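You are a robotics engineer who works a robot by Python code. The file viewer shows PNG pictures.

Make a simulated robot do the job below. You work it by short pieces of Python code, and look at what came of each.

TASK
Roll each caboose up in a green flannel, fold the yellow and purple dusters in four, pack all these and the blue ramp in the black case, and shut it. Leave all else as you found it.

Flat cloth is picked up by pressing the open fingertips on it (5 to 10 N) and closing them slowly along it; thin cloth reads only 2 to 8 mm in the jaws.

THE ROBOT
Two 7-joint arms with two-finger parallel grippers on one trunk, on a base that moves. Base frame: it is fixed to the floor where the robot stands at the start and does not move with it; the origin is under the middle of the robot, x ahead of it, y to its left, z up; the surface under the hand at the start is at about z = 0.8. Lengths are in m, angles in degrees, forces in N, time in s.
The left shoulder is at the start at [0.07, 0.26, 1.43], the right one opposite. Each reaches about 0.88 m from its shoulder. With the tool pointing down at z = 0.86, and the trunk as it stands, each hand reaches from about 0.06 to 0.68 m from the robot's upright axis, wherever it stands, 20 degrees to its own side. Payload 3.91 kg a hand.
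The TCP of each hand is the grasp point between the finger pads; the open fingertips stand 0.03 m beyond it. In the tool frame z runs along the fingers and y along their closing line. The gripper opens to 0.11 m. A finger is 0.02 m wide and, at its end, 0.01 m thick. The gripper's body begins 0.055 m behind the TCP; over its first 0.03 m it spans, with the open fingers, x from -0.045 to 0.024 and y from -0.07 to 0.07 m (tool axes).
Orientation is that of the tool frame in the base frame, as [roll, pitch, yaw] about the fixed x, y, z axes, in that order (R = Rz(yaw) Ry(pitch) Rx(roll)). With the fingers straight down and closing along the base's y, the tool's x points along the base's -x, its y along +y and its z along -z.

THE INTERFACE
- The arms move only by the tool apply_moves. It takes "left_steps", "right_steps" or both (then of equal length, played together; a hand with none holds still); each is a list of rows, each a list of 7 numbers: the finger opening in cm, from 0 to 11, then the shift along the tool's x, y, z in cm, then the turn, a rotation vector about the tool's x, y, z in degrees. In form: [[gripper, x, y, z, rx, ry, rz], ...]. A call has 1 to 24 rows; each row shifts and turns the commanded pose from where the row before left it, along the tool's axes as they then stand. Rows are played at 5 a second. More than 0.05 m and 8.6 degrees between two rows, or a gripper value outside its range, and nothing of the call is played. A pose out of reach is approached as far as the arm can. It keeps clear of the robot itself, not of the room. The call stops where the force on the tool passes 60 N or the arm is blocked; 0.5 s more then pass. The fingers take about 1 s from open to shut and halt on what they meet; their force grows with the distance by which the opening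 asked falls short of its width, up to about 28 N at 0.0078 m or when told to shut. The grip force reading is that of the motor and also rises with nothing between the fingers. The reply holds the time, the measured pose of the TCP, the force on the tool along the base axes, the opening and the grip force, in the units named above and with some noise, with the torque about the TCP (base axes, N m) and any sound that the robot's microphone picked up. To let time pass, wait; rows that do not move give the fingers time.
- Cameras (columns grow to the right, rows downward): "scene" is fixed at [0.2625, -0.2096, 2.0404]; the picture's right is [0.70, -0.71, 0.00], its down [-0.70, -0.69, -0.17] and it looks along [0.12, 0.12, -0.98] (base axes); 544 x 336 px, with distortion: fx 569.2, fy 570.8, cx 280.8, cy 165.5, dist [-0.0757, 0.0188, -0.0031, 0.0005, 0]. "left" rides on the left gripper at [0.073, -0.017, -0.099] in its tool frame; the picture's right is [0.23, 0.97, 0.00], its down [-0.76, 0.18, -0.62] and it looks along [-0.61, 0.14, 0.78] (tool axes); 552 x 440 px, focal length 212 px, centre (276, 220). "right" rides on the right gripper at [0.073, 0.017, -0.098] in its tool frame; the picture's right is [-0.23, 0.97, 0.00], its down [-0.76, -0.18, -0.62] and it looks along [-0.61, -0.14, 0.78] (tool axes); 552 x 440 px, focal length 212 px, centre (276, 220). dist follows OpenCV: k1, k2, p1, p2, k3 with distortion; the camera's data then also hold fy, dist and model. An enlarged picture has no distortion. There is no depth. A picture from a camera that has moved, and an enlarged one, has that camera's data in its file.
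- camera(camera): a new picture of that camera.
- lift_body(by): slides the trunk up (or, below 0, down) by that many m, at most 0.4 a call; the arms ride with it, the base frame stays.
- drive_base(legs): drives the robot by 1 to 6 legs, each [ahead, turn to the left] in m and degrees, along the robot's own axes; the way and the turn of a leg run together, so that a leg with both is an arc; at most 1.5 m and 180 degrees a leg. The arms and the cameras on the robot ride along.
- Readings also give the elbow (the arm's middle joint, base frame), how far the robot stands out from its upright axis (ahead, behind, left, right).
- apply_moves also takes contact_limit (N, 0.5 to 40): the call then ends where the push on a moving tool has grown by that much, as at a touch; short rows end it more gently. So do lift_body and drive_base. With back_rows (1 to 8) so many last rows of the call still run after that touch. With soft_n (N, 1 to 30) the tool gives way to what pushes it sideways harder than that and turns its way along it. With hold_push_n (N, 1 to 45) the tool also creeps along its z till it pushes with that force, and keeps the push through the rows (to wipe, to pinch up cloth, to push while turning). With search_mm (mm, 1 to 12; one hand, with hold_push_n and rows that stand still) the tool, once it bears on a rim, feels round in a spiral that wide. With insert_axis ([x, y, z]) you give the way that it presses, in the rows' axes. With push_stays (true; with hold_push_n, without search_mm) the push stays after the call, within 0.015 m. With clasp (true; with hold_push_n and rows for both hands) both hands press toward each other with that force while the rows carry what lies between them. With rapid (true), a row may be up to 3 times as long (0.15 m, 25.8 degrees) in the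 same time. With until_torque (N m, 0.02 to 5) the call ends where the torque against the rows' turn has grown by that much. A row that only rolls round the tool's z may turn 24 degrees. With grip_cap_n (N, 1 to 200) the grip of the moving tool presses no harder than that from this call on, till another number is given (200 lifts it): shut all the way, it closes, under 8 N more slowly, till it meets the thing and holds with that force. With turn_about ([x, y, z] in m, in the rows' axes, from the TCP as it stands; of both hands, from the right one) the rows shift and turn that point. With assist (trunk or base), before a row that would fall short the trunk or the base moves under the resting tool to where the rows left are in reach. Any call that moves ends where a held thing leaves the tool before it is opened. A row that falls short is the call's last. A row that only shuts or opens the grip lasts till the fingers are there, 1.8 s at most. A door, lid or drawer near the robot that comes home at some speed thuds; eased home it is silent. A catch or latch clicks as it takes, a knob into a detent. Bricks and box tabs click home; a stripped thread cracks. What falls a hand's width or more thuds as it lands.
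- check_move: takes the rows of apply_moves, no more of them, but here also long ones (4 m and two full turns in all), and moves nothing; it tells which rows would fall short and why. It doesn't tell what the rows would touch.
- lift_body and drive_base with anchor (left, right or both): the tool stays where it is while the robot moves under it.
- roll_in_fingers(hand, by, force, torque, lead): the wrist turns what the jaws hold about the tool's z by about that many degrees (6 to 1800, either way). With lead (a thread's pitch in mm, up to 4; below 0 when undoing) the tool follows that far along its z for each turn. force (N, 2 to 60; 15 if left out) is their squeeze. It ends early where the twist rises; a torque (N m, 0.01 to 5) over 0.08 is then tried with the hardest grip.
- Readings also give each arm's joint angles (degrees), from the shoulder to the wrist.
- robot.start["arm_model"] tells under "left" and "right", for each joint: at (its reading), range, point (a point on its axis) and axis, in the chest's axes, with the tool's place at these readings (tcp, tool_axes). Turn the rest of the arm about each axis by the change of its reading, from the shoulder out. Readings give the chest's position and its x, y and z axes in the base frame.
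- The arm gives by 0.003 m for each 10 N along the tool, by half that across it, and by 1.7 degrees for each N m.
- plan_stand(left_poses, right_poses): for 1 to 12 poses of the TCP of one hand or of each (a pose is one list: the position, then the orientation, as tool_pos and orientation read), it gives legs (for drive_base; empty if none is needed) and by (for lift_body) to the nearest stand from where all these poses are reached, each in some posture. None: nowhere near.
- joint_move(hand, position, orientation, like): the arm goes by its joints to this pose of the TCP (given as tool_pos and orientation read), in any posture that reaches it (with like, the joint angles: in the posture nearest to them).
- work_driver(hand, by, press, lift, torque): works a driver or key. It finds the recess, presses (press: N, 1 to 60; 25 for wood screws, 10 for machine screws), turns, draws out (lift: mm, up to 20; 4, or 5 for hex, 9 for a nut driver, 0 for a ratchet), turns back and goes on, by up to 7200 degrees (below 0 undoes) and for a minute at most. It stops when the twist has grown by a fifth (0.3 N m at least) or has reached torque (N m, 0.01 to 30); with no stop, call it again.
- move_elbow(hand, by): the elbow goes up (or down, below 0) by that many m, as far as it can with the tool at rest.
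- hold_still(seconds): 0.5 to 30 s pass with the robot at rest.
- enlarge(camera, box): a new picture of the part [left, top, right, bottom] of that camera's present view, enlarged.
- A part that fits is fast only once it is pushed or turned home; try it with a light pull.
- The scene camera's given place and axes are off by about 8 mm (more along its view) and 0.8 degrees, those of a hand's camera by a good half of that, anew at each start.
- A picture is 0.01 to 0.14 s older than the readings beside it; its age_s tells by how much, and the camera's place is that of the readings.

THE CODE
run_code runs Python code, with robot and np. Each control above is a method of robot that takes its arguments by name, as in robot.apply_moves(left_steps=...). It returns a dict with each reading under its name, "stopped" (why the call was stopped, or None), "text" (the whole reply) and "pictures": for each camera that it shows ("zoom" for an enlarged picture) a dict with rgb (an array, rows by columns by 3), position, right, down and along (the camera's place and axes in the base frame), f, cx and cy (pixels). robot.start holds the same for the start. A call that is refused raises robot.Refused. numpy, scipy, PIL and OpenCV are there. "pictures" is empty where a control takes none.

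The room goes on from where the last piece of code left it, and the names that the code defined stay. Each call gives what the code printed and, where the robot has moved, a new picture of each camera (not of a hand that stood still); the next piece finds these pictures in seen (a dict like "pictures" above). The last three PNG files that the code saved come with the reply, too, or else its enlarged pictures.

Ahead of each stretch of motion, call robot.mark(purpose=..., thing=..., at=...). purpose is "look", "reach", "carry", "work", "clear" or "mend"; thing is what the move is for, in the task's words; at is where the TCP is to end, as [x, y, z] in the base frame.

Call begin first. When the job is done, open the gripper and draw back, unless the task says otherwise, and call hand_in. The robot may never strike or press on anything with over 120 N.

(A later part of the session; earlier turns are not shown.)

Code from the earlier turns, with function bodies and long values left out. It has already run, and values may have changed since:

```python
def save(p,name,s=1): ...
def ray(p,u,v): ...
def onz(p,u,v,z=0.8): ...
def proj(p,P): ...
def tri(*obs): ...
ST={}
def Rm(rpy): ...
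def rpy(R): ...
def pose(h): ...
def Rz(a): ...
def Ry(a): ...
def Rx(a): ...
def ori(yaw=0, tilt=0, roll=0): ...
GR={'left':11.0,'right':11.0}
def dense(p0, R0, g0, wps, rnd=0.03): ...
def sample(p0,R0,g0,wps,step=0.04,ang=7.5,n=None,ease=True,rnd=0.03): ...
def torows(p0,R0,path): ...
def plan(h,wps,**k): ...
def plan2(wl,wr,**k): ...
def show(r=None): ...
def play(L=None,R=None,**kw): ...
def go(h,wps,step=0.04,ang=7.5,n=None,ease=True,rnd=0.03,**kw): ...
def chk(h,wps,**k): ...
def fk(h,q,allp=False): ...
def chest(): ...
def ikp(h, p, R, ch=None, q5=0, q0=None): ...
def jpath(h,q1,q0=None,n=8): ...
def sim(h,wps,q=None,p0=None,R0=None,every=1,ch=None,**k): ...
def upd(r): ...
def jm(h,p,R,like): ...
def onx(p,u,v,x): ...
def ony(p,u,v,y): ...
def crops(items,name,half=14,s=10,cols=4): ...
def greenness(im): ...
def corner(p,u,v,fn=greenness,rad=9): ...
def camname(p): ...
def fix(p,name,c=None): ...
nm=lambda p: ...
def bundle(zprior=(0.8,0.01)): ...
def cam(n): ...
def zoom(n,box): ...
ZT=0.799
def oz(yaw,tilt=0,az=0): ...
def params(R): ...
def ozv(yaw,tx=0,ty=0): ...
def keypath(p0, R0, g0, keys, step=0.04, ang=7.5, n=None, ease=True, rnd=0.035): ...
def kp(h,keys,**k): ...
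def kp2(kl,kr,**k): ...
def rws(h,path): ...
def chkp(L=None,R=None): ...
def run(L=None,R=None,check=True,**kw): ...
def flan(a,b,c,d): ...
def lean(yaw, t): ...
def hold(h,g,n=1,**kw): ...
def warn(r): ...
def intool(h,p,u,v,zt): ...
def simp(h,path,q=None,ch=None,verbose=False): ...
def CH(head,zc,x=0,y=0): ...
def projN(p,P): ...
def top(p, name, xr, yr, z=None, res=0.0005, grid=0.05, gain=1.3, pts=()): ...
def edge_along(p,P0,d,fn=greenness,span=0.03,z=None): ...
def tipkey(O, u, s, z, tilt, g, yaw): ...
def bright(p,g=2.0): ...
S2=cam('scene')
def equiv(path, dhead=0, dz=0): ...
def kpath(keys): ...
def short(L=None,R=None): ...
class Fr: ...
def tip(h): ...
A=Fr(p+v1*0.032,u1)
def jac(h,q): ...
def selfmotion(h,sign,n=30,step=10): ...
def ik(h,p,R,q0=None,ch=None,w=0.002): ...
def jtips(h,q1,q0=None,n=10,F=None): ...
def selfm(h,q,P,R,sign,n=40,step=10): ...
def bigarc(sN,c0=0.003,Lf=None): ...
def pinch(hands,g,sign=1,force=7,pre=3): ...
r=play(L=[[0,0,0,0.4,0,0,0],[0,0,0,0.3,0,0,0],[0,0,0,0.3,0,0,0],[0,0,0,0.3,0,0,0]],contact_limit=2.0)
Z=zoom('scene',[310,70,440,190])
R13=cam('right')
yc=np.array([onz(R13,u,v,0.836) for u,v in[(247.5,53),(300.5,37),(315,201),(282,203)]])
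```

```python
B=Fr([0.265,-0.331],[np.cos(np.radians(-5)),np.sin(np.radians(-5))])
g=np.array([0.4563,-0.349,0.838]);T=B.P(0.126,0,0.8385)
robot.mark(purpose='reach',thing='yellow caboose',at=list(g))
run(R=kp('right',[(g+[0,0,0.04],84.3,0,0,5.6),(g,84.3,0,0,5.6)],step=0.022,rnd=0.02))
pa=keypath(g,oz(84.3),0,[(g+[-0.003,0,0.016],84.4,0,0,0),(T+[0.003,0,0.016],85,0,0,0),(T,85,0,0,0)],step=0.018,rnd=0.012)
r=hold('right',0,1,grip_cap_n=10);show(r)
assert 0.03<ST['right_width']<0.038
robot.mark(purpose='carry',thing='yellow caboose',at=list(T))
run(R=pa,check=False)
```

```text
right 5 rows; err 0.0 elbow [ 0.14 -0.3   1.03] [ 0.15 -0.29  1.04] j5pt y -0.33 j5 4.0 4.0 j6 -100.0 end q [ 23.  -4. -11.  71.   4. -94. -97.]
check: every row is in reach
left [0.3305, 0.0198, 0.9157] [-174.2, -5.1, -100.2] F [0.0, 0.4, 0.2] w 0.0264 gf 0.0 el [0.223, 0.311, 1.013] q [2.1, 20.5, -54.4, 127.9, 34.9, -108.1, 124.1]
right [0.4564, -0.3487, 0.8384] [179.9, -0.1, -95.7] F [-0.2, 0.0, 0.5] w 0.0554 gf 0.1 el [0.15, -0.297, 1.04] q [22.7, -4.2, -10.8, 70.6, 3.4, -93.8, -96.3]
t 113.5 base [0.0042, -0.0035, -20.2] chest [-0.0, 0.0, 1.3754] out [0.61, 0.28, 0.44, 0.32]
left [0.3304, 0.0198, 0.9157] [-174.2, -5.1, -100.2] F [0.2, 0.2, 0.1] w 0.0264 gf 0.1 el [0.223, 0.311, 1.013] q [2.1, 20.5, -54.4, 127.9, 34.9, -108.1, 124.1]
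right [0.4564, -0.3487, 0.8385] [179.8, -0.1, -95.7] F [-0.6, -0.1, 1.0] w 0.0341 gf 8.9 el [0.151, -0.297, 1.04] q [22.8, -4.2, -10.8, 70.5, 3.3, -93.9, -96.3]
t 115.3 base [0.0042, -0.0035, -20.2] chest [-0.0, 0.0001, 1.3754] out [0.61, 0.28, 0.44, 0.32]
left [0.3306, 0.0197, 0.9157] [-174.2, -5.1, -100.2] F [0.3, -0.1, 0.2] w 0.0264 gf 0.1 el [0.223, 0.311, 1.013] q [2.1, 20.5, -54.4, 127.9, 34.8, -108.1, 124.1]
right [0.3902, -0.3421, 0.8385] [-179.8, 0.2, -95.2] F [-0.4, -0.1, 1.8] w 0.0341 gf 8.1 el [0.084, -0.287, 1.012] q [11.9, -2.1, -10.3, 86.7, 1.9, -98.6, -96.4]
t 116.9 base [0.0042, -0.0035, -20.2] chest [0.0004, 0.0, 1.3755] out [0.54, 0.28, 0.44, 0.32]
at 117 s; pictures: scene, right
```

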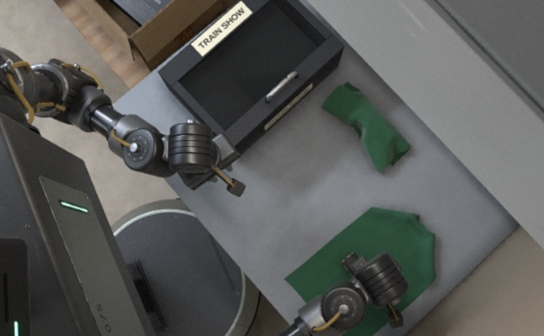

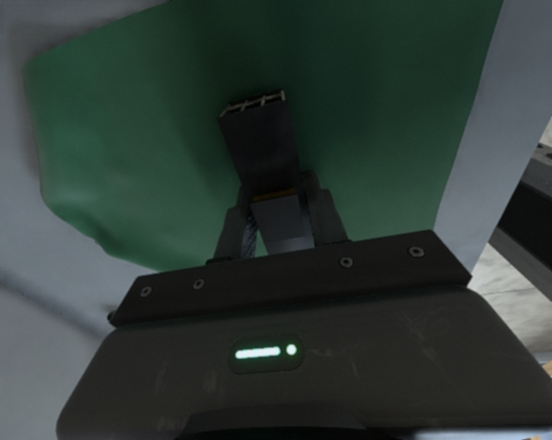

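```python
k1=B.key(0.126,0.075,0.812,0,0,6.5);k2=B.key(0.092,0.087,0.806,0,0,11)
pa=keypath(*pose('right'),5.8,[B.key(0.126,0.02,0.812,0,0,5.8),k1,k2],step=0.025,rnd=0.012);qa,_,_=simp('right',pa)
end=k2[0]+[0.018,0.155,-0.0045];pb=keypath(k2[0]-[0,0,0.0045],ozv(*k2[1:4]),11,[(end,77,0,0,11)],step=0.016)
simp('right',pb,q=qa)
ok=chkp(R=pa+pb);print(end)
```

```text
right 6 rows; err 0.0 elbow [ 0.05 -0.28  1.  ] [ 0.09 -0.27  1.01] j5pt y -0.32 j5 2.0 5.0 j6 -100.0 end q [   7.   -2.  -24.   93.    5. -100.  -86.]
right 11 rows; err 0.0 elbow [ 0.06 -0.27  1.  ] [ 0.1  -0.22  1.02] j5pt y -0.24 j5 5.0 14.0 j6 -99.0 end q [ 12. -10. -46.  81.  14. -96. -65.]
check: right hand would fall short: row 15, 16, 17 (row 15: the arm would meet the robot's body; short by 0.012 m and 1.0 degrees; another posture of the arm reaches the last pose; with assist the robot looks for a place from which the rows are in reach)
[ 0.3822 -0.0973  0.8315]
at 117 s; pictures: scene
```

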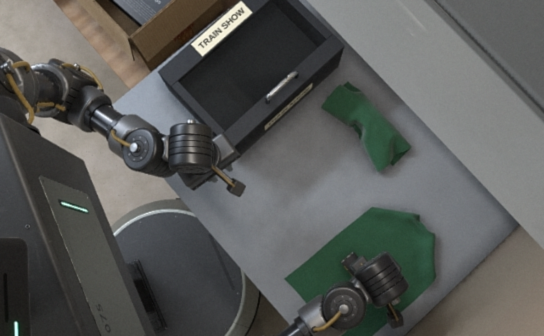

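```python
k2=B.key(0.099,0.038,0.806,0,0,11)
pa=keypath(*pose('right'),5.8,[B.key(0.126,0.008,0.811,0,0,6.2),B.key(0.112,0.025,0.810,0,0,9.5),k2],step=0.015,rnd=0.005,ease=False);qa,_,_=simp('right',pa)
st=k2[0]-[0,0,0.0045];end=st+[0.012,0.168,0];pb=keypath(st,ozv(*k2[1:4]),11,[(end,77,0,0,11)],step=0.015)
simp('right',pb,q=qa)
if chkp(R=pa+pb):
    robot.mark(purpose='mend',thing='green flannel: draw it to where both hands reach',at=list(end))
    hold('right',5.8,1)
    run(R=pa,check=False)
    rows=[[11,0,0,0,0,0,0]]*3+torows(st,ozv(*k2[1:4]),pb)
    r=play(R=rows,hold_push_n=6);show(r)
    S7=cam('scene');top(S7,'a.png',(0.18,0.74),(-0.5,0.06),res=0.0007)
```

```text
right 4 rows; err 0.0 elbow [ 0.06 -0.29  1.  ] [ 0.08 -0.28  1.01] j5pt y -0.32 j5 2.0 3.0 j6 -100.0 end q [   8.   -2.  -16.   92.    3. -100.  -92.]
right 13 rows; err 0.0 elbow [ 0.06 -0.28  1.  ] [ 0.09 -0.23  1.01] j5pt y -0.29 j5 3.0 11.0 j6 -99.0 end q [ 11.  -8. -41.  84.  11. -97. -67.]
check: every row is in reach
left [0.3303, 0.0199, 0.9157] [-174.2, -5.1, -100.2] F [0.1, 0.1, 0.2] w 0.0264 gf 0.1 el [0.223, 0.311, 1.013] q [2.1, 20.5, -54.4, 127.9, 34.9, -108.1, 124.1]
right [0.3671, -0.3012, 0.8366] [-179.8, -0.1, -95.0] F [-0.1, 0.0, 0.2] w 0.1099 gf 0.1 el [0.057, -0.277, 1.005] q [7.6, -1.8, -16.3, 91.9, 2.4, -99.5, -91.3]
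t 118.8 base [0.0042, -0.0035, -20.2] chest [-0.0002, 0.0003, 1.3754] out [0.52, 0.28, 0.44, 0.32]
left [0.33, 0.0198, 0.9158] [-174.2, -5.1, -100.2] F [0.3, -0.1, 0.3] w 0.0264 gf 0.1 el [0.223, 0.311, 1.013] q [2.1, 20.6, -54.4, 127.9, 34.8, -108.1, 124.2]
right [0.38, -0.134, 0.8309] [-179.9, 0.1, -103.0] F [0.0, -1.6, 5.8] w 0.1097 gf 0.0 el [0.086, -0.233, 1.014] q [10.5, -7.7, -40.5, 84.0, 9.1, -97.0, -65.1]
t 122.4 base [0.0042, -0.0035, -20.2] chest [-0.0002, 0.0, 1.3754] out [0.47, 0.28, 0.44, 0.32]
at 122 s; pictures: scene, right, a.png
```

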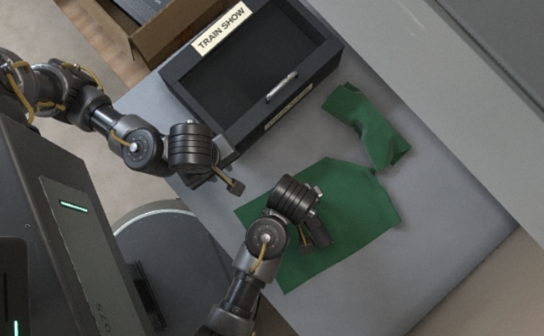

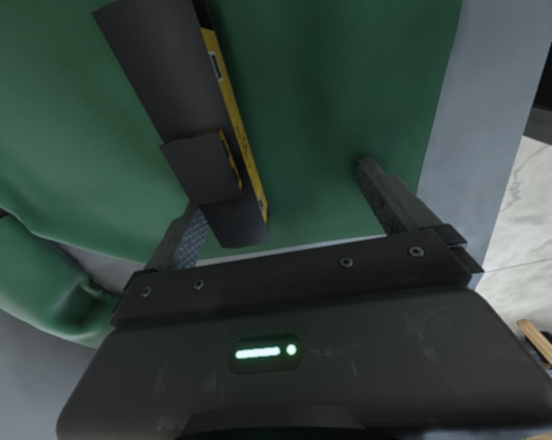

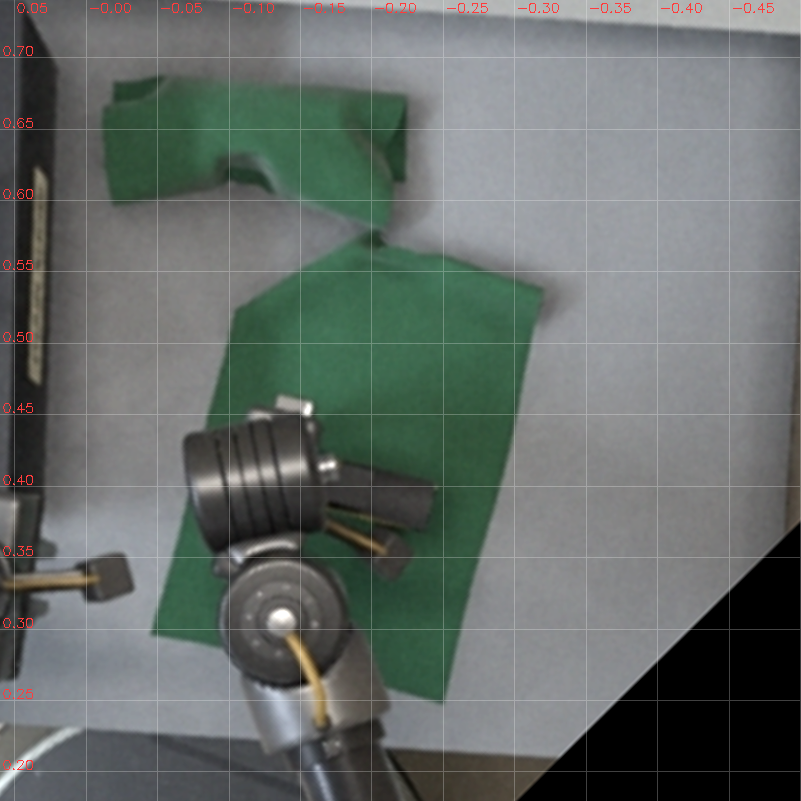

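```python
a=onz(S7,*corner(S7,234,210),ZT);b=onz(S7,*corner(S7,285,294),ZT);print(a,b,np.linalg.norm(a-b))
v=(a-b)/np.linalg.norm(a-b);N=Fr((a+b)/2,[v[1],-v[0]]);print(N.az)
R14=cam('right');print(N.loc(onz(R14,92,13,0.836)),N.loc(onz(R14,222,247,0.836)),N.loc(onz(R14,268,243,0.836)))
for w in(0.06,0.085):print(N.loc(edge_along(R14,N.P(0,w,ZT),N.u)))
p,_=pose('right')
kl=[N.key(0.025,0.10,0.835,2,-2,2.6),N.key(0.0185,0.087,0.806,0,0,2.6)]
kr=[(p+[0,0,0.056],77,3,0,10),N.key(0.03,-0.07,0.85,3,0,3.2),N.key(0.0185,-0.087,0.806,0,0,2.6)]
PR=kp('right',kr,step=0.033,rnd=0.02);PL=kp('left',kl,step=0.03,rnd=0.02);PL=[(*pose('left'),2.6)]*(len(PR)-len(PL))+PL
robot.mark(purpose='reach',thing='green flannel, near corners',at=list(kl[-1][0]))
run(PL,PR)
L9=cam('left');R15=cam('right');print(N.loc(edge_along(L9,N.P(0,0.06,ZT),N.u)),N.loc(edge_along(R15,N.P(0,-0.102,ZT),N.u,span=0.015)))
```

```text
[ 0.2969 -0.0458  0.799 ] [ 0.2488 -0.2496  0.799 ] 0.20947908475359703
-13.2761532661247
[ 0.1462 -0.0625  0.836 ] [0.1462 0.0556 0.836 ] [0.1146 0.0589 0.836 ]
[0.002 0.06  0.8  ]
[-0.008  0.085  0.8  ]
left 8 rows; err 0.0 elbow [0.2  0.21 1.  ] [0.22 0.31 1.01] j5pt y -0.01 j5 33.0 35.0 j6 -108.0 end q [   4.    5.  -56.  102.   33. -102.  121.]
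right 8 rows; err 0.0 elbow [-0.03 -0.29  1.  ] [ 0.08 -0.24  1.01] j5pt y -0.24 j5 9.0 11.0 j6 -107.0 end q [  -5.    5.  -31.  108.   11. -101.  -76.]
check: every row is in reach
left [0.311, -0.0672, 0.8362] [-179.9, -0.2, -103.3] F [0.5, 0.3, 0.2] w 0.0264 gf 0.1 el [0.201, 0.213, 0.999] q [4.2, 5.3, -56.0, 102.5, 32.9, -102.0, 120.5]
right [0.2696, -0.2364, 0.834] [-179.9, 0.0, -103.2] F [-0.2, 0.2, 0.2] w 0.0828 gf 0.0 el [-0.037, -0.282, 0.996] q [-5.1, 4.9, -30.5, 107.7, 8.9, -100.8, -75.0]
t 124.5 base [0.0042, -0.0035, -20.2] chest [0.0001, 0.0001, 1.3754] out [0.39, 0.28, 0.34, 0.35]
[0.0035 0.06   0.8   ] [ 0.0005 -0.102   0.8   ]
at 125 s; pictures: scene, right, left
```

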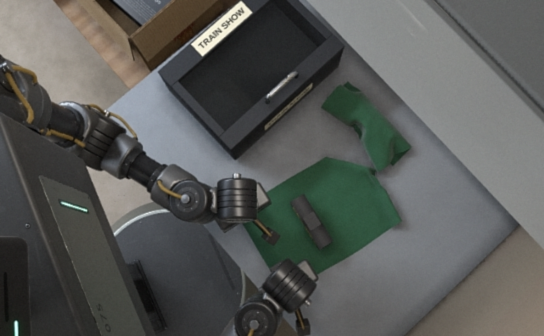

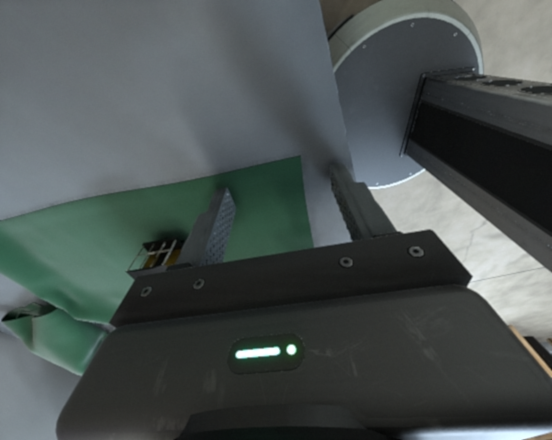

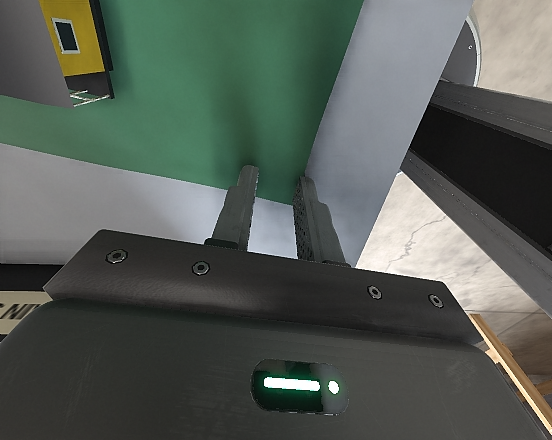

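```python
robot.mark(purpose='work',thing='green flannel: pinch the near corners',at=list(N.key(0.029,0.087,0.8015)[0]))
r=hold('right',2.6,1,grip_cap_n=200);print(ST['right_width'])
assert ST['right_width']<0.031
pinch(('left','right'),2.6,sign=-1)
save(bright(zoom('right',[130,90,400,270])),'a.png',1.5);save(bright(zoom('left',[130,90,400,270]),1.6),'b.png',1.5)
print(N.loc(tip('left')),N.loc(tip('right')))
```

```text
0.0259
left [0.3201, -0.07, 0.8314] [-179.9, -0.3, -103.4] F [-0.3, -0.3, 7.5] w 0.0024 gf 11.6 el [0.199, 0.206, 0.999] q [4.1, 4.1, -53.6, 100.3, 32.7, -100.9, 118.2]
right [0.2802, -0.2383, 0.8311] [180.0, 0.0, -103.3] F [-1.2, 0.8, 5.3] w 0.0036 gf 2.8 el [-0.026, -0.279, 0.996] q [-3.7, 3.9, -29.6, 105.5, 8.6, -100.4, -75.6]
t 128.8 base [0.0042, -0.0035, -20.2] chest [-0.001, 0.0003, 1.3755] out [0.4, 0.28, 0.33, 0.34]
[0.0282 0.0863 0.8014] [ 0.0279 -0.0865  0.8011]
at 129 s; pictures: scene, right, left, a.png, b.png
```

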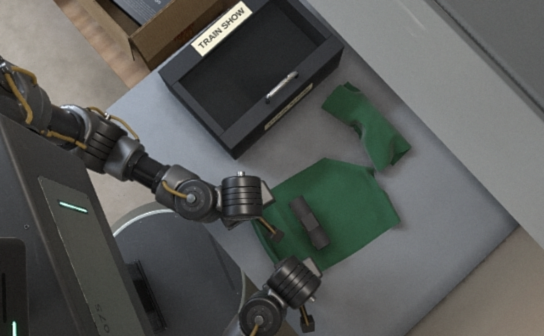

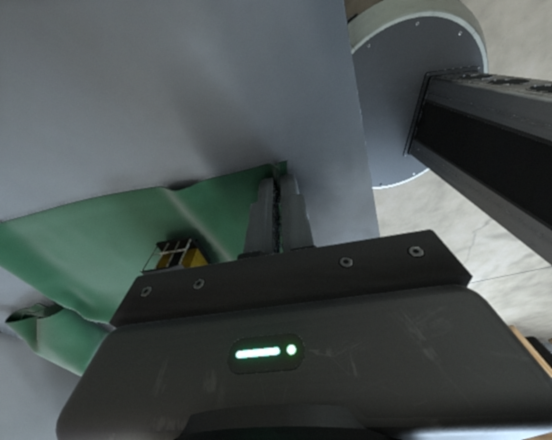

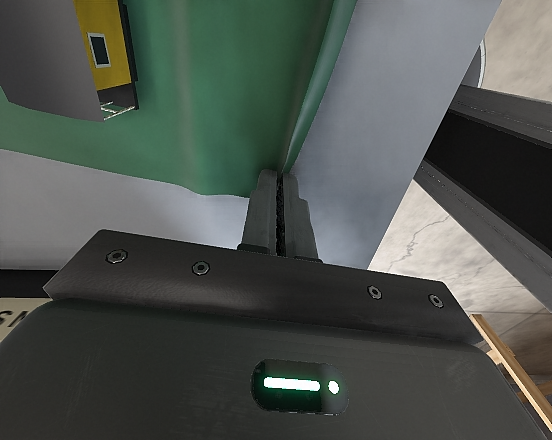

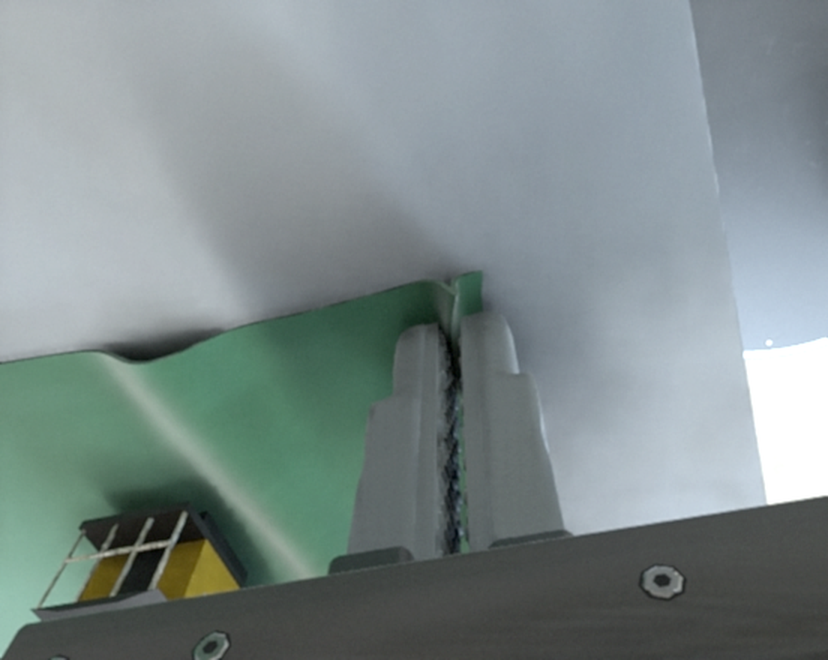

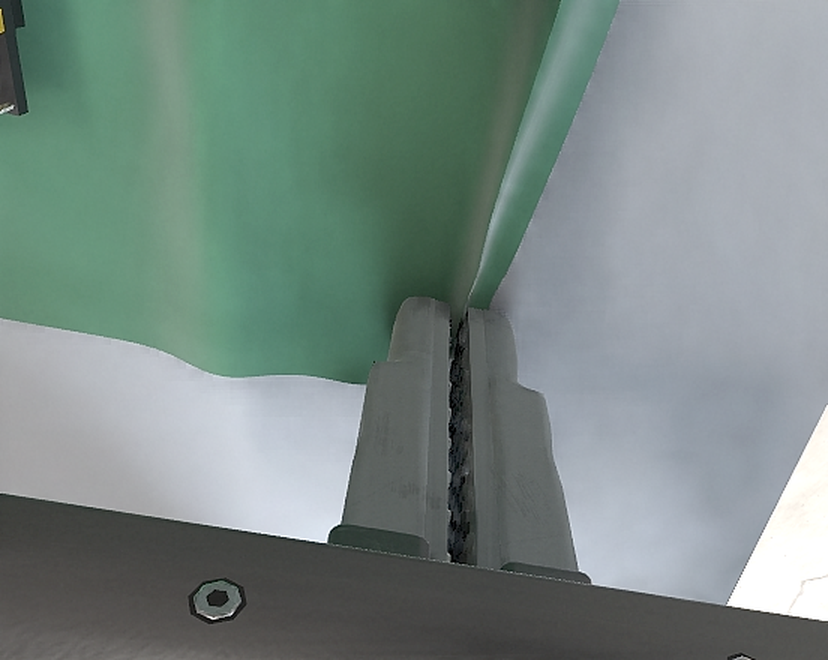

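```python
c0=0.129
arc=[(0.095,0.818,1,0),(0.085,0.842,3,0),(0.063,0.865,6,0),(0.035,0.878,7,0.001),(0.005,0.877,6,0.002),(-0.017,0.862,3,0.003),(-0.028,0.843,0,0.005),(-0.029,0.831,0,0.005)]
kl=[N.key(c0-s,0.086-d,z,t*0.85,-t*0.5,0) for s,z,t,d in arc];kr=[N.key(c0-s,-0.0865+d,z,t,t*0.25,0) for s,z,t,d in arc]
PL,PR=kp2(kl,kr,step=0.018,ang=6,rnd=0.008)
robot.mark(purpose='work',thing='green flannel: lay the end over the yellow caboose',at=list(kl[-1][0]))
run(PL,PR)
save(bright(zoom('right',[130,40,450,290])),'a.png',1.5);save(bright(zoom('left',[130,0,450,250]),1.6),'b.png',1.5)
```

```text
left 12 rows; err 0.0 elbow [0.21 0.13 1.  ] [0.26 0.21 1.02] j5pt y -0.07 j5 30.0 33.0 j6 -108.0 end q [  16.   -5.  -38.   85.   30. -102.  105.]
right 12 rows; err 0.0 elbow [-0.02 -0.28  1.  ] [ 0.1  -0.27  1.02] j5pt y -0.26 j5 8.0 9.0 j6 -107.0 end q [  14.   -4.  -23.   88.    8. -102.  -81.]
check: every row is in reach
left [0.4456, -0.1045, 0.8585] [-179.9, 0.3, -103.4] F [0.1, 0.4, 0.6] w 0.0024 gf 11.9 el [0.258, 0.131, 1.021] q [15.9, -4.4, -38.6, 85.2, 30.8, -102.2, 105.0]
right [0.4076, -0.2637, 0.8588] [-179.8, -0.2, -103.2] F [0.2, 0.3, 0.5] w 0.0022 gf 27.4 el [0.098, -0.272, 1.016] q [13.6, -4.1, -23.1, 87.6, 6.6, -101.7, -80.2]
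t 131.7 base [0.0042, -0.0035, -20.2] chest [-0.0002, -0.0, 1.3754] out [0.53, 0.28, 0.32, 0.32]
at 132 s; pictures: scene, right, left, a.png, b.png
```

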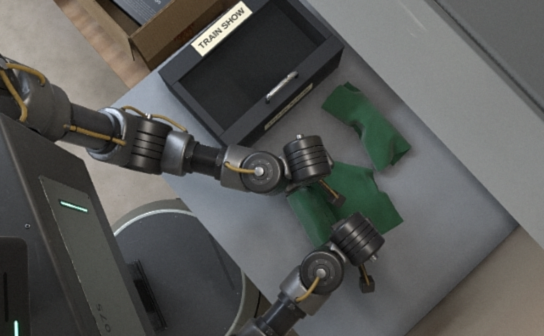

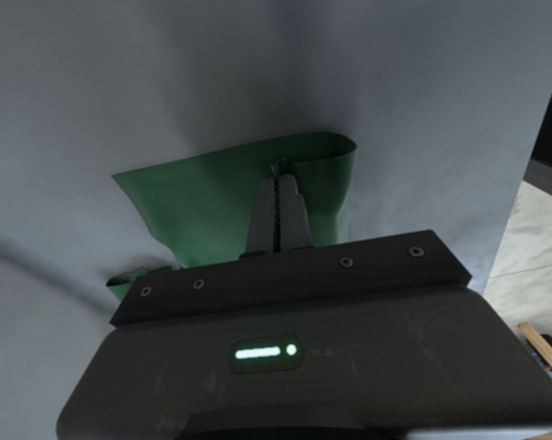

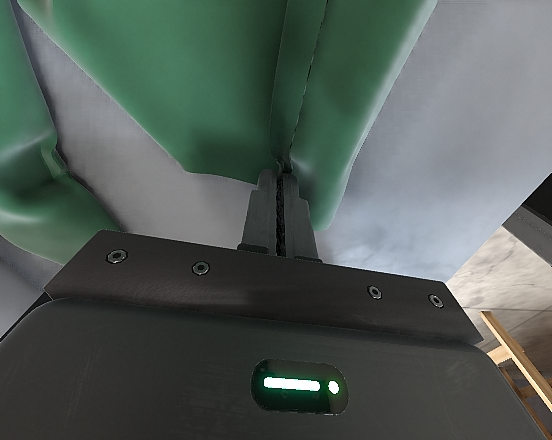

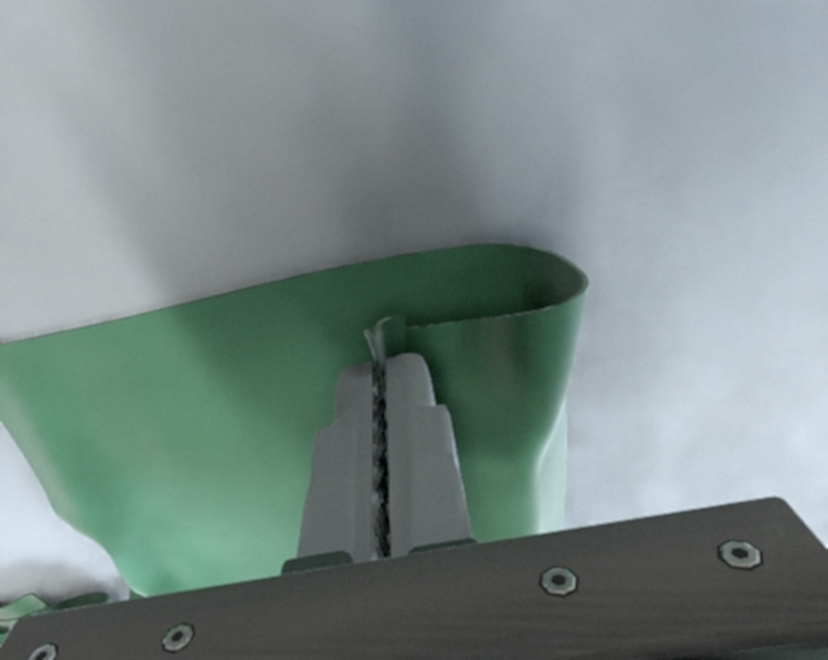

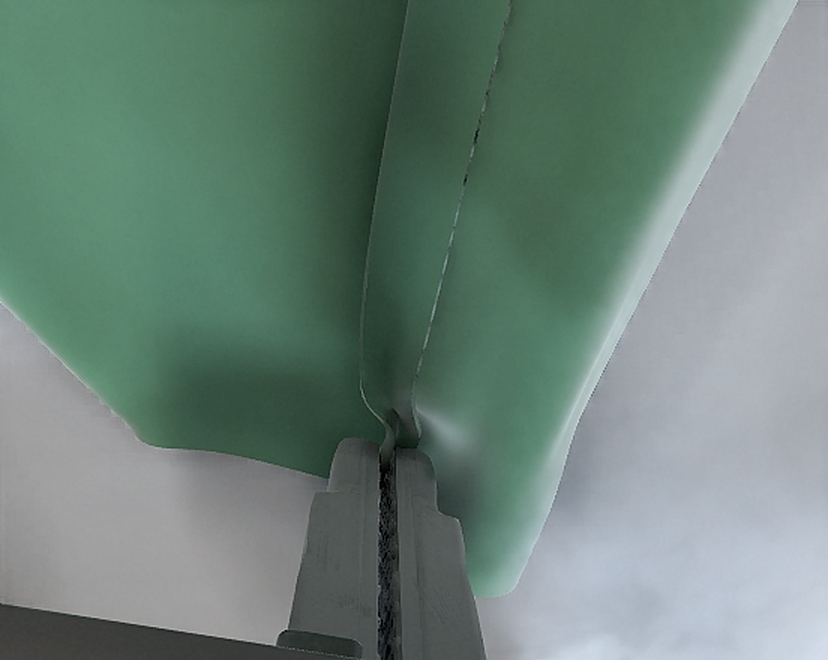

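```python
robot.mark(purpose='clear',thing='green flannel',at=list(N.key(c0,0,0.868)[0]))
kl=[N.key(c0+0.036,0.086,0.86,2,0,2.6),N.key(c0+0.03,0.17,0.895,8,-5,2.6)]
kr=[N.key(c0+0.034,-0.082,0.86,2,0,3),N.key(c0+0.003,-0.02,0.868,3,0,6)]
GR['left']=GR['right']=2.4
PL,PR=kp2(kl,kr,step=0.03,rnd=0.018);simp('left',PL);simp('right',PR)
if chkp(PL,PR):
    hold('both',2.4,1,grip_cap_n=200)
    run(PL,PR,check=False)
    R16=cam('right');Z=zoom('scene',[230,130,420,300]);save(bright(Z,1.6),'a.png',2)
    def topF(p,F,sr,wr,z,name=None,res=0.0004,grid=0.02,gain=1.5):
        q=dict(p);M=Rz(-F.az)
        q['position']=M@(np.array(p['position'])-F.O)
        for k_ in('right','down','along'):q[k_]=M@np.array(p[k_])
        return top(q,name,sr,wr,z=z,res=res,grid=grid,gain=gain)
    topF(R16,N,(0.05,0.33),(-0.14,0.14),0.835,'b.png',gain=1.9)
```

```text
left 6 rows; err 0.0 elbow [0.25 0.14 1.01] [0.27 0.22 1.02] j5pt y -0.07 j5 31.0 32.0 j6 -108.0 end q [  10.    7.  -33.  110.   32. -108.   99.]
right 6 rows; err 0.0 elbow [ 0.09 -0.27  1.01] [ 0.1  -0.26  1.02] j5pt y -0.26 j5 7.0 8.0 j6 -107.0 end q [  13.   -4.  -34.   97.    8. -107.  -70.]
check: every row is in reach
left [0.4628, -0.0152, 0.9252] [-172.0, -4.8, -103.7] F [0.2, 0.3, 0.2] w 0.0245 gf 0.0 el [0.252, 0.217, 1.008] q [10.0, 7.2, -33.3, 110.6, 32.8, -108.6, 99.4]
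right [0.3959, -0.197, 0.898] [-177.2, -0.2, -103.2] F [-0.2, 0.2, 0.1] w 0.0602 gf 0.1 el [0.093, -0.262, 1.014] q [12.7, -4.4, -34.0, 96.4, 6.9, -107.0, -69.4]
t 134.3 base [0.0042, -0.0035, -20.2] chest [0.0001, -0.0001, 1.3754] out [0.5, 0.28, 0.36, 0.32]
at 134 s; pictures: scene, right, left, a.png, b.png
```

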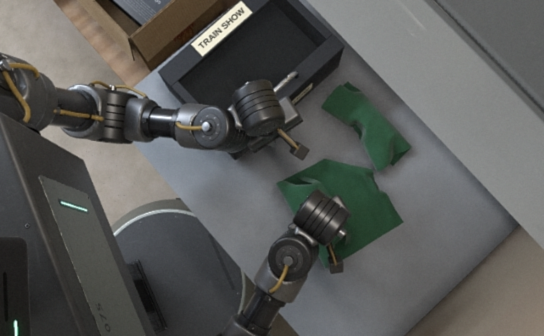

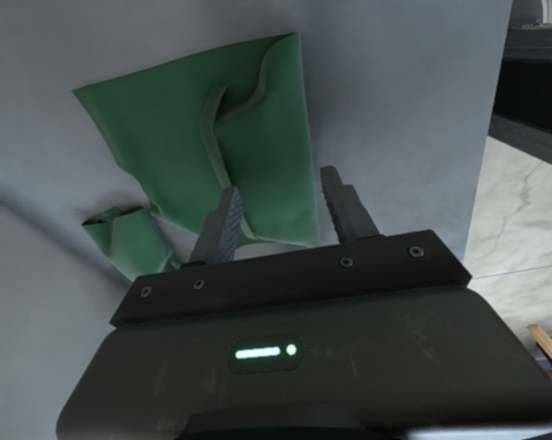

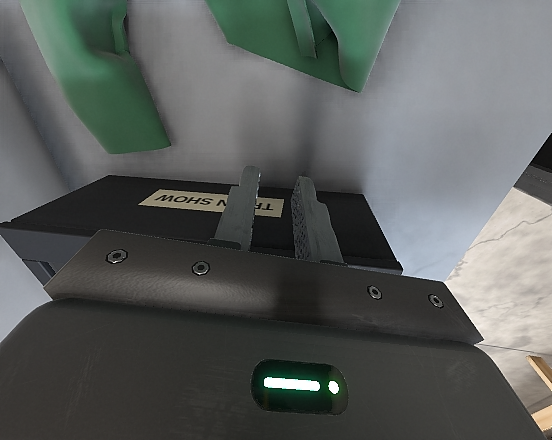

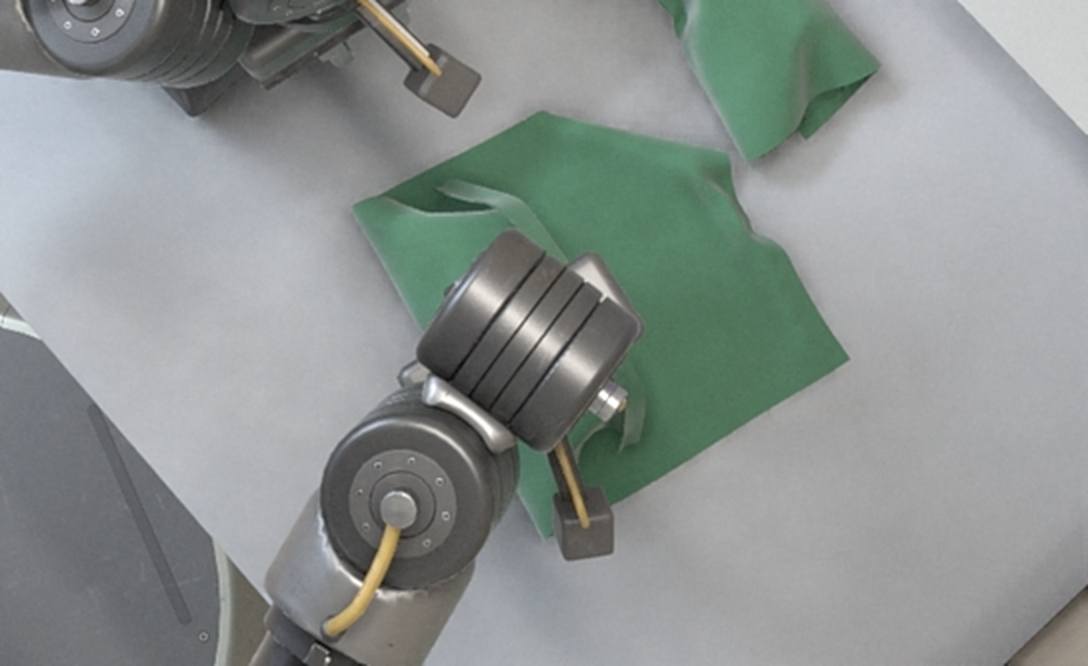

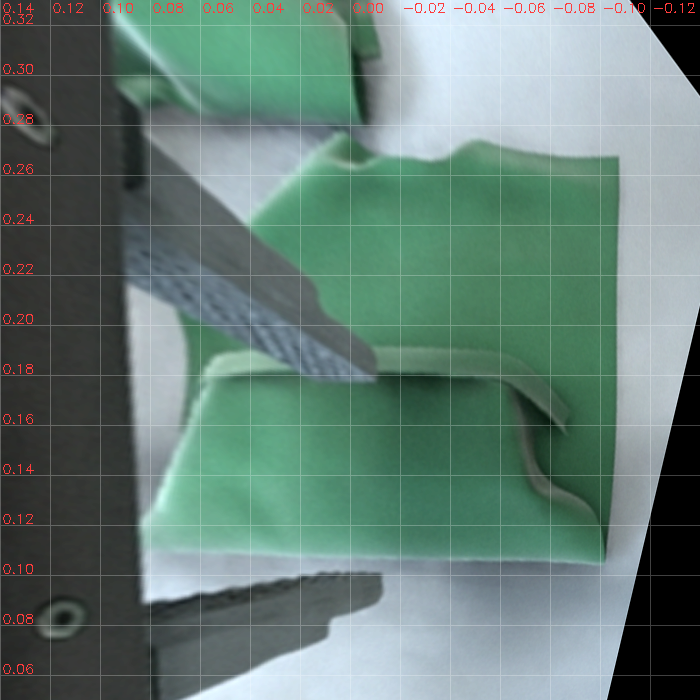

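```python
Zr=zoom('right',[150,20,350,260]);save(bright(Zr,2.2),'a.png',2)
Zl=zoom('left',[230,0,420,110]);save(bright(Zl,1.7),'b.png',2)
Zs=zoom('scene',[270,160,370,270]);save(bright(Zs,1.9),'c.png',2)
```

```text
at 134 s; pictures: a.png, b.png, c.png
```

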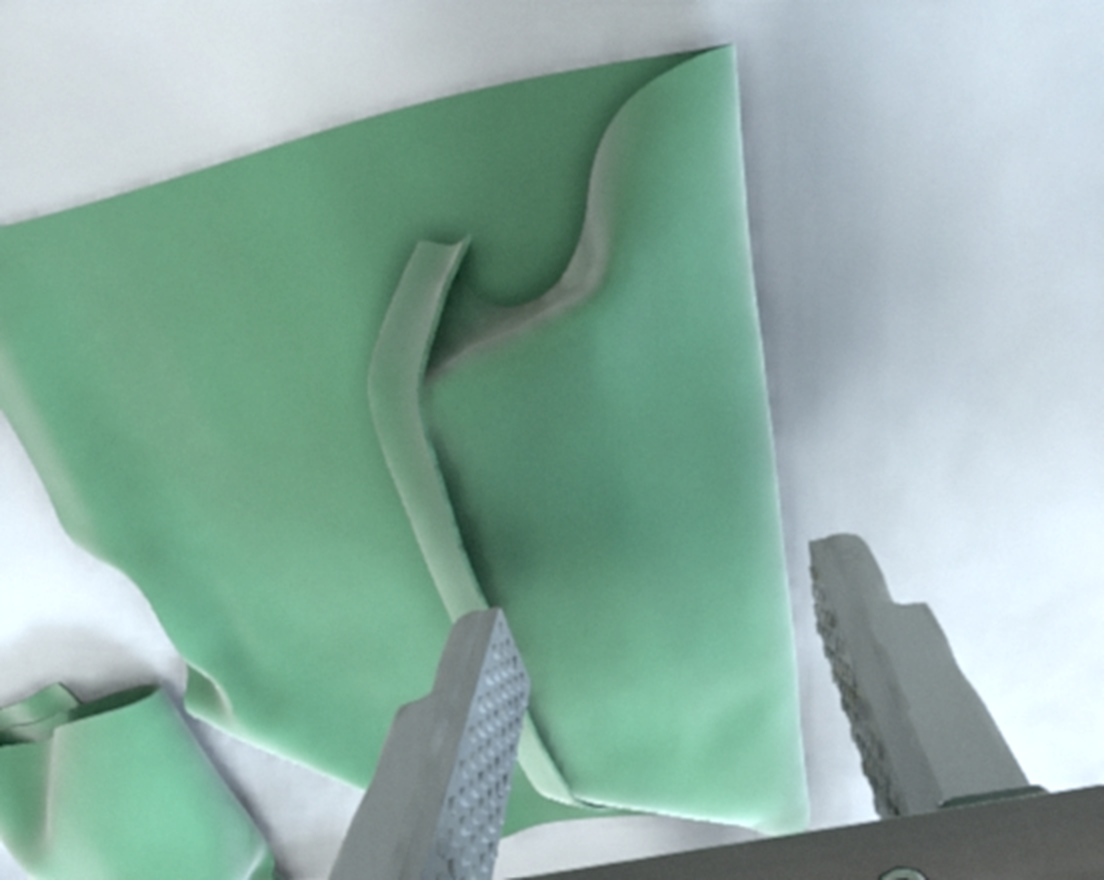

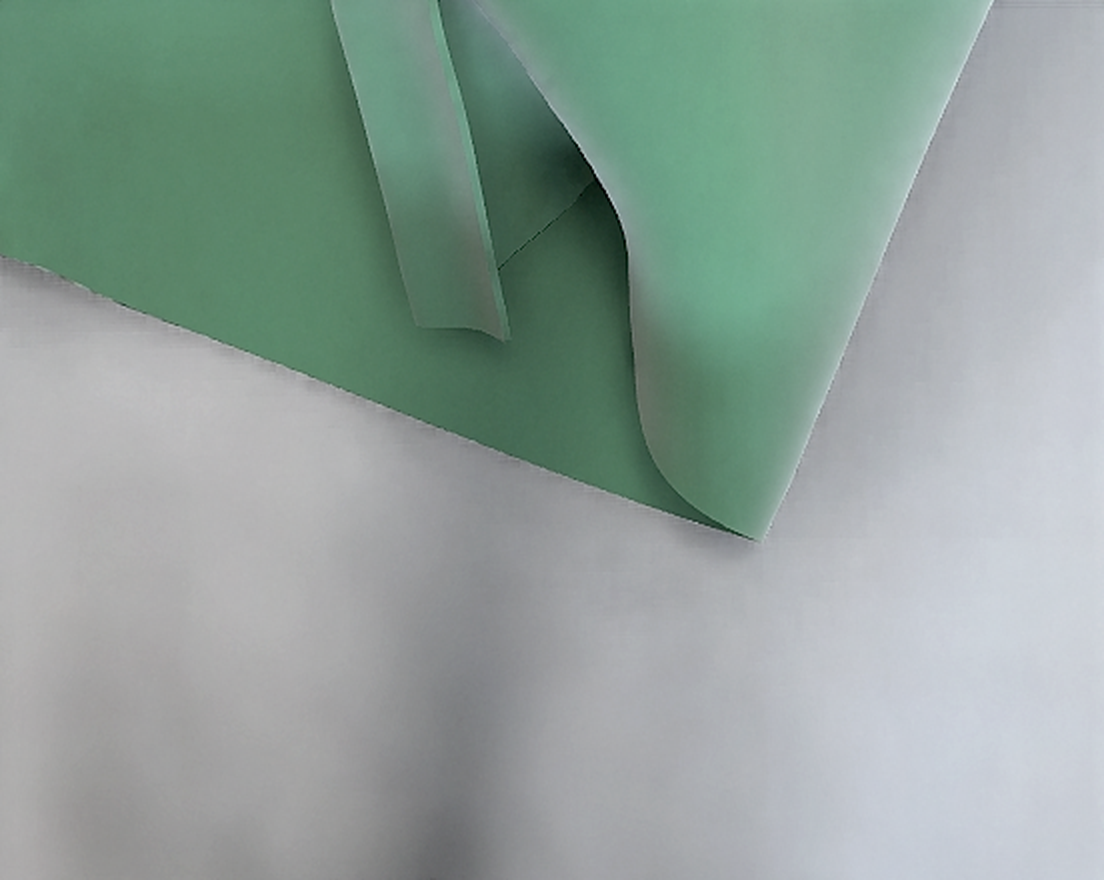

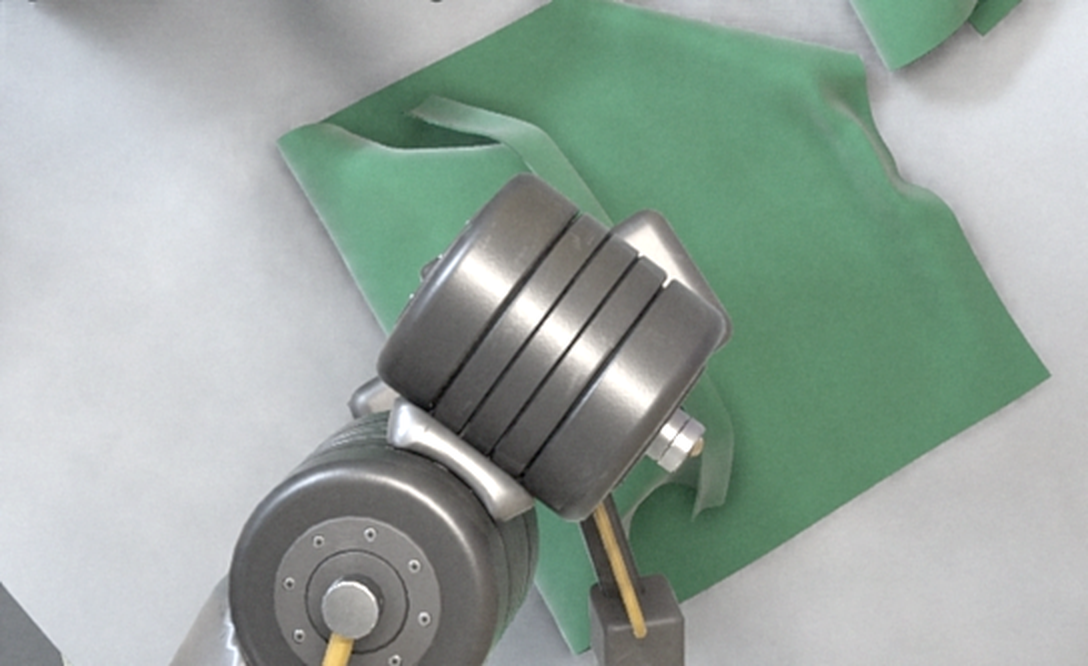

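```python
def T3(*o):
    X,e=tri(*[(p,u/2,v/2) for p,u,v in o]);return N.loc(X).round(4),e
print('hem right corner',T3((Zr,469,237),(Zs,692,519)),'crease end',T3((Zr,418,241),(Zs,724,506)))
print('hem bend R',T3((Zr,369,385),(Zs,733,425)))
print('hem left corner',T3((Zl,508,340),(Zs,408,113)),T3((Zl,419,325),(Zs,431,95)))
print('hem bend L',T3((Zr,541,793),(Zs,540,127)))
print('fold R',T3((Zr,733,44),(Zs,578,654)),'fold L',T3((Zl,762,541),(Zs,277,141)))
print('far right',N.loc(onz(Zs,1050/2,375/2,0.8)))
```

```text
hem right corner (array([ 0.1599, -0.0858,  0.8231]), [0.0009, 0.0009]) crease end (array([ 0.1726, -0.0876,  0.8159]), [0.0014, 0.0014])
hem bend R (array([ 0.1884, -0.0659,  0.8318]), [0.0009, 0.0009])
hem left corner (array([0.1543, 0.0901, 0.7979]), [0.0012, 0.0012]) (array([0.1669, 0.0914, 0.7915]), [0.0001, 0.0001])
hem bend L (array([0.1886, 0.0567, 0.8315]), [0.0002, 0.0002])
fold R (array([ 0.1029, -0.1037,  0.8084]), [0.0014, 0.0014]) fold L (array([0.1086, 0.1055, 0.8052]), [0.0008, 0.0008])
far right [ 0.2996 -0.1119  0.8   ]
at 134 s; pictures: none, as the robot has not moved
```

```python
kG=N.key(0.159,-0.005,0.818,0,0,8.6)
pa=kp('right',[N.key(0.157,-0.008,0.862,1,0,8.6),kG],step=0.022,rnd=0.015)
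M=Fr([0.375,-0.155],[np.cos(np.radians(-15)),np.sin(np.radians(-15))])
up=[N.key(0.171,-0.005,0.818,0,0,0),N.key(0.175,-0.01,0.87,8,0,0),M.key(0.12,-0.01,0.97,24,2,0),M.key(0.19,-0.008,1.025,32,2,0)]
dn=[M.key(0.18,-0.006,0.99,30,2,0),M.key(0.09,-0.003,0.90,15,1,0),M.key(0.012,0,0.84,2,0,0),M.key(0,0,0.825,0,0,0)]
pb=keypath(*pa[-1],up,step=0.035);pc=keypath(*pb[-1],dn,step=0.03)
q,_,_=simp('right',pa);q,_,_=simp('right',pb,q=q);simp('right',pc,q=q)
chkp(R=pa+pb);print(short(R=[pa[-1]]+pb[1::2]+pc))
```

```text
right 5 rows; err 0.0 elbow [ 0.1  -0.26  1.02] [ 0.12 -0.24  1.03] j5pt y -0.2 j5 7.0 7.0 j6 -107.0 end q [ 16.  -9. -31.  80.   7. -98. -71.]
right 11 rows; err 0.0 elbow [ 0.12 -0.3   1.02] [ 0.19 -0.24  1.07] j5pt y -0.21 j5 6.0 8.0 j6 -101.0 end q [ 31.  -3. -41.  98.   7. -97. -61.]
right 10 rows; err 0.0 elbow [ 0.08 -0.3   1.01] [ 0.19 -0.24  1.06] j5pt y -0.21 j5 7.0 8.0 j6 -103.0 end q [  10.   -6.  -39.   90.    8. -102.  -64.]
check: right hand would fall short: row 4, 5, 7 (row 4: the arm would meet the robot's body; short by 0.009 m and 0.0 degrees; another posture of the arm reaches the last pose; with assist the robot looks for a place from which the rows are in reach)
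right hand would fall short: row 1, 2 (row 1: the arm would meet the robot's body; short by 0.014 m and 1.0 degrees; another posture of the arm reaches the last pose; with assist the robot looks for a place from which the rows are in reach)
at 134 s; pictures: scene
```

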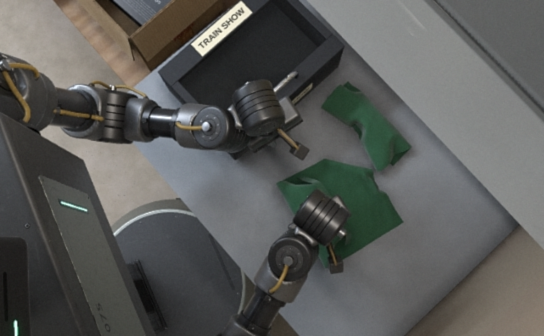

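```python
good=None
for w_,tv in[(-0.010,-5),(-0.010,-9),(-0.014,-5),(-0.016,0),(-0.02,-4)]:
    kG=N.key(0.159,w_,0.818,0,tv,8.6)
    pa=kp('right',[N.key(0.157,w_-0.002,0.862,1,tv,8.6),kG],step=0.022,rnd=0.015)
    up=[N.key(0.171,w_,0.818,0,tv,0),N.key(0.175,w_-0.008,0.87,10,tv,0),M.key(0.12,w_-0.01,0.97,24,0,0),M.key(0.19,w_-0.006,1.025,32,2,0)]
    pb=keypath(*pa[-1],up,step=0.035)
    print(w_,tv)
    if chkp(R=pa+[kpath(up)[0]]+pb[1:]):good=(w_,tv);break
if good:
    robot.mark(purpose='reach',thing='yellow caboose in its flannel',at=list(kG[0]))
    run(R=pa)
    R17=cam('right')
    rows=[[g,0,-0.3,0,0,0,0] for g in(7.6,6.8,6.0,5.4)]+[[0,0,0,0,0,0,0]]
    r=play(R=rows,grip_cap_n=11);show(r)
    save(bright(R17,2),'a.png',1.5);save(bright(cam('right'),2),'b.png',1.5)
```

```text
-0.01 -5
check: every row is in reach
right 5 rows; err 0.0 elbow [ 0.11 -0.26  1.02] [ 0.13 -0.26  1.03] j5pt y -0.2 j5 7.0 7.0 j6 -107.0 end q [  18.   -7.  -37.   78.    7. -100.  -67.]
check: every row is in reach
left [0.4633, -0.0149, 0.9248] [-172.1, -4.7, -103.7] F [0.6, 0.6, 0.3] w 0.0245 gf 0.0 el [0.252, 0.217, 1.008] q [10.0, 7.2, -33.3, 110.5, 32.8, -108.6, 99.4]
right [0.4263, -0.1912, 0.8481] [180.0, -4.6, -103.6] F [-0.2, 0.1, 0.4] w 0.0859 gf 0.1 el [0.129, -0.256, 1.028] q [18.1, -7.1, -36.0, 78.5, 5.9, -99.6, -66.3]
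t 135.7 base [0.0042, -0.0035, -20.2] chest [0.0004, 0.0002, 1.3754] out [0.52, 0.28, 0.36, 0.32]
left [0.4631, -0.0151, 0.9249] [-172.1, -4.7, -103.7] F [0.4, 0.7, 0.2] w 0.0245 gf 0.0 el [0.252, 0.217, 1.008] q [10.0, 7.2, -33.3, 110.5, 32.8, -108.6, 99.4]
right [0.4379, -0.1944, 0.848] [-179.9, -4.7, -103.5] F [-0.5, 0.1, 0.4] w 0.0415 gf 8.9 el [0.14, -0.254, 1.033] q [19.7, -7.9, -35.1, 75.8, 5.5, -98.6, -66.7]
t 138.6 base [0.0042, -0.0035, -20.2] chest [0.0001, -0.0001, 1.3754] out [0.54, 0.28, 0.36, 0.32]
at 139 s; pictures: scene, right, a.png, b.png
```

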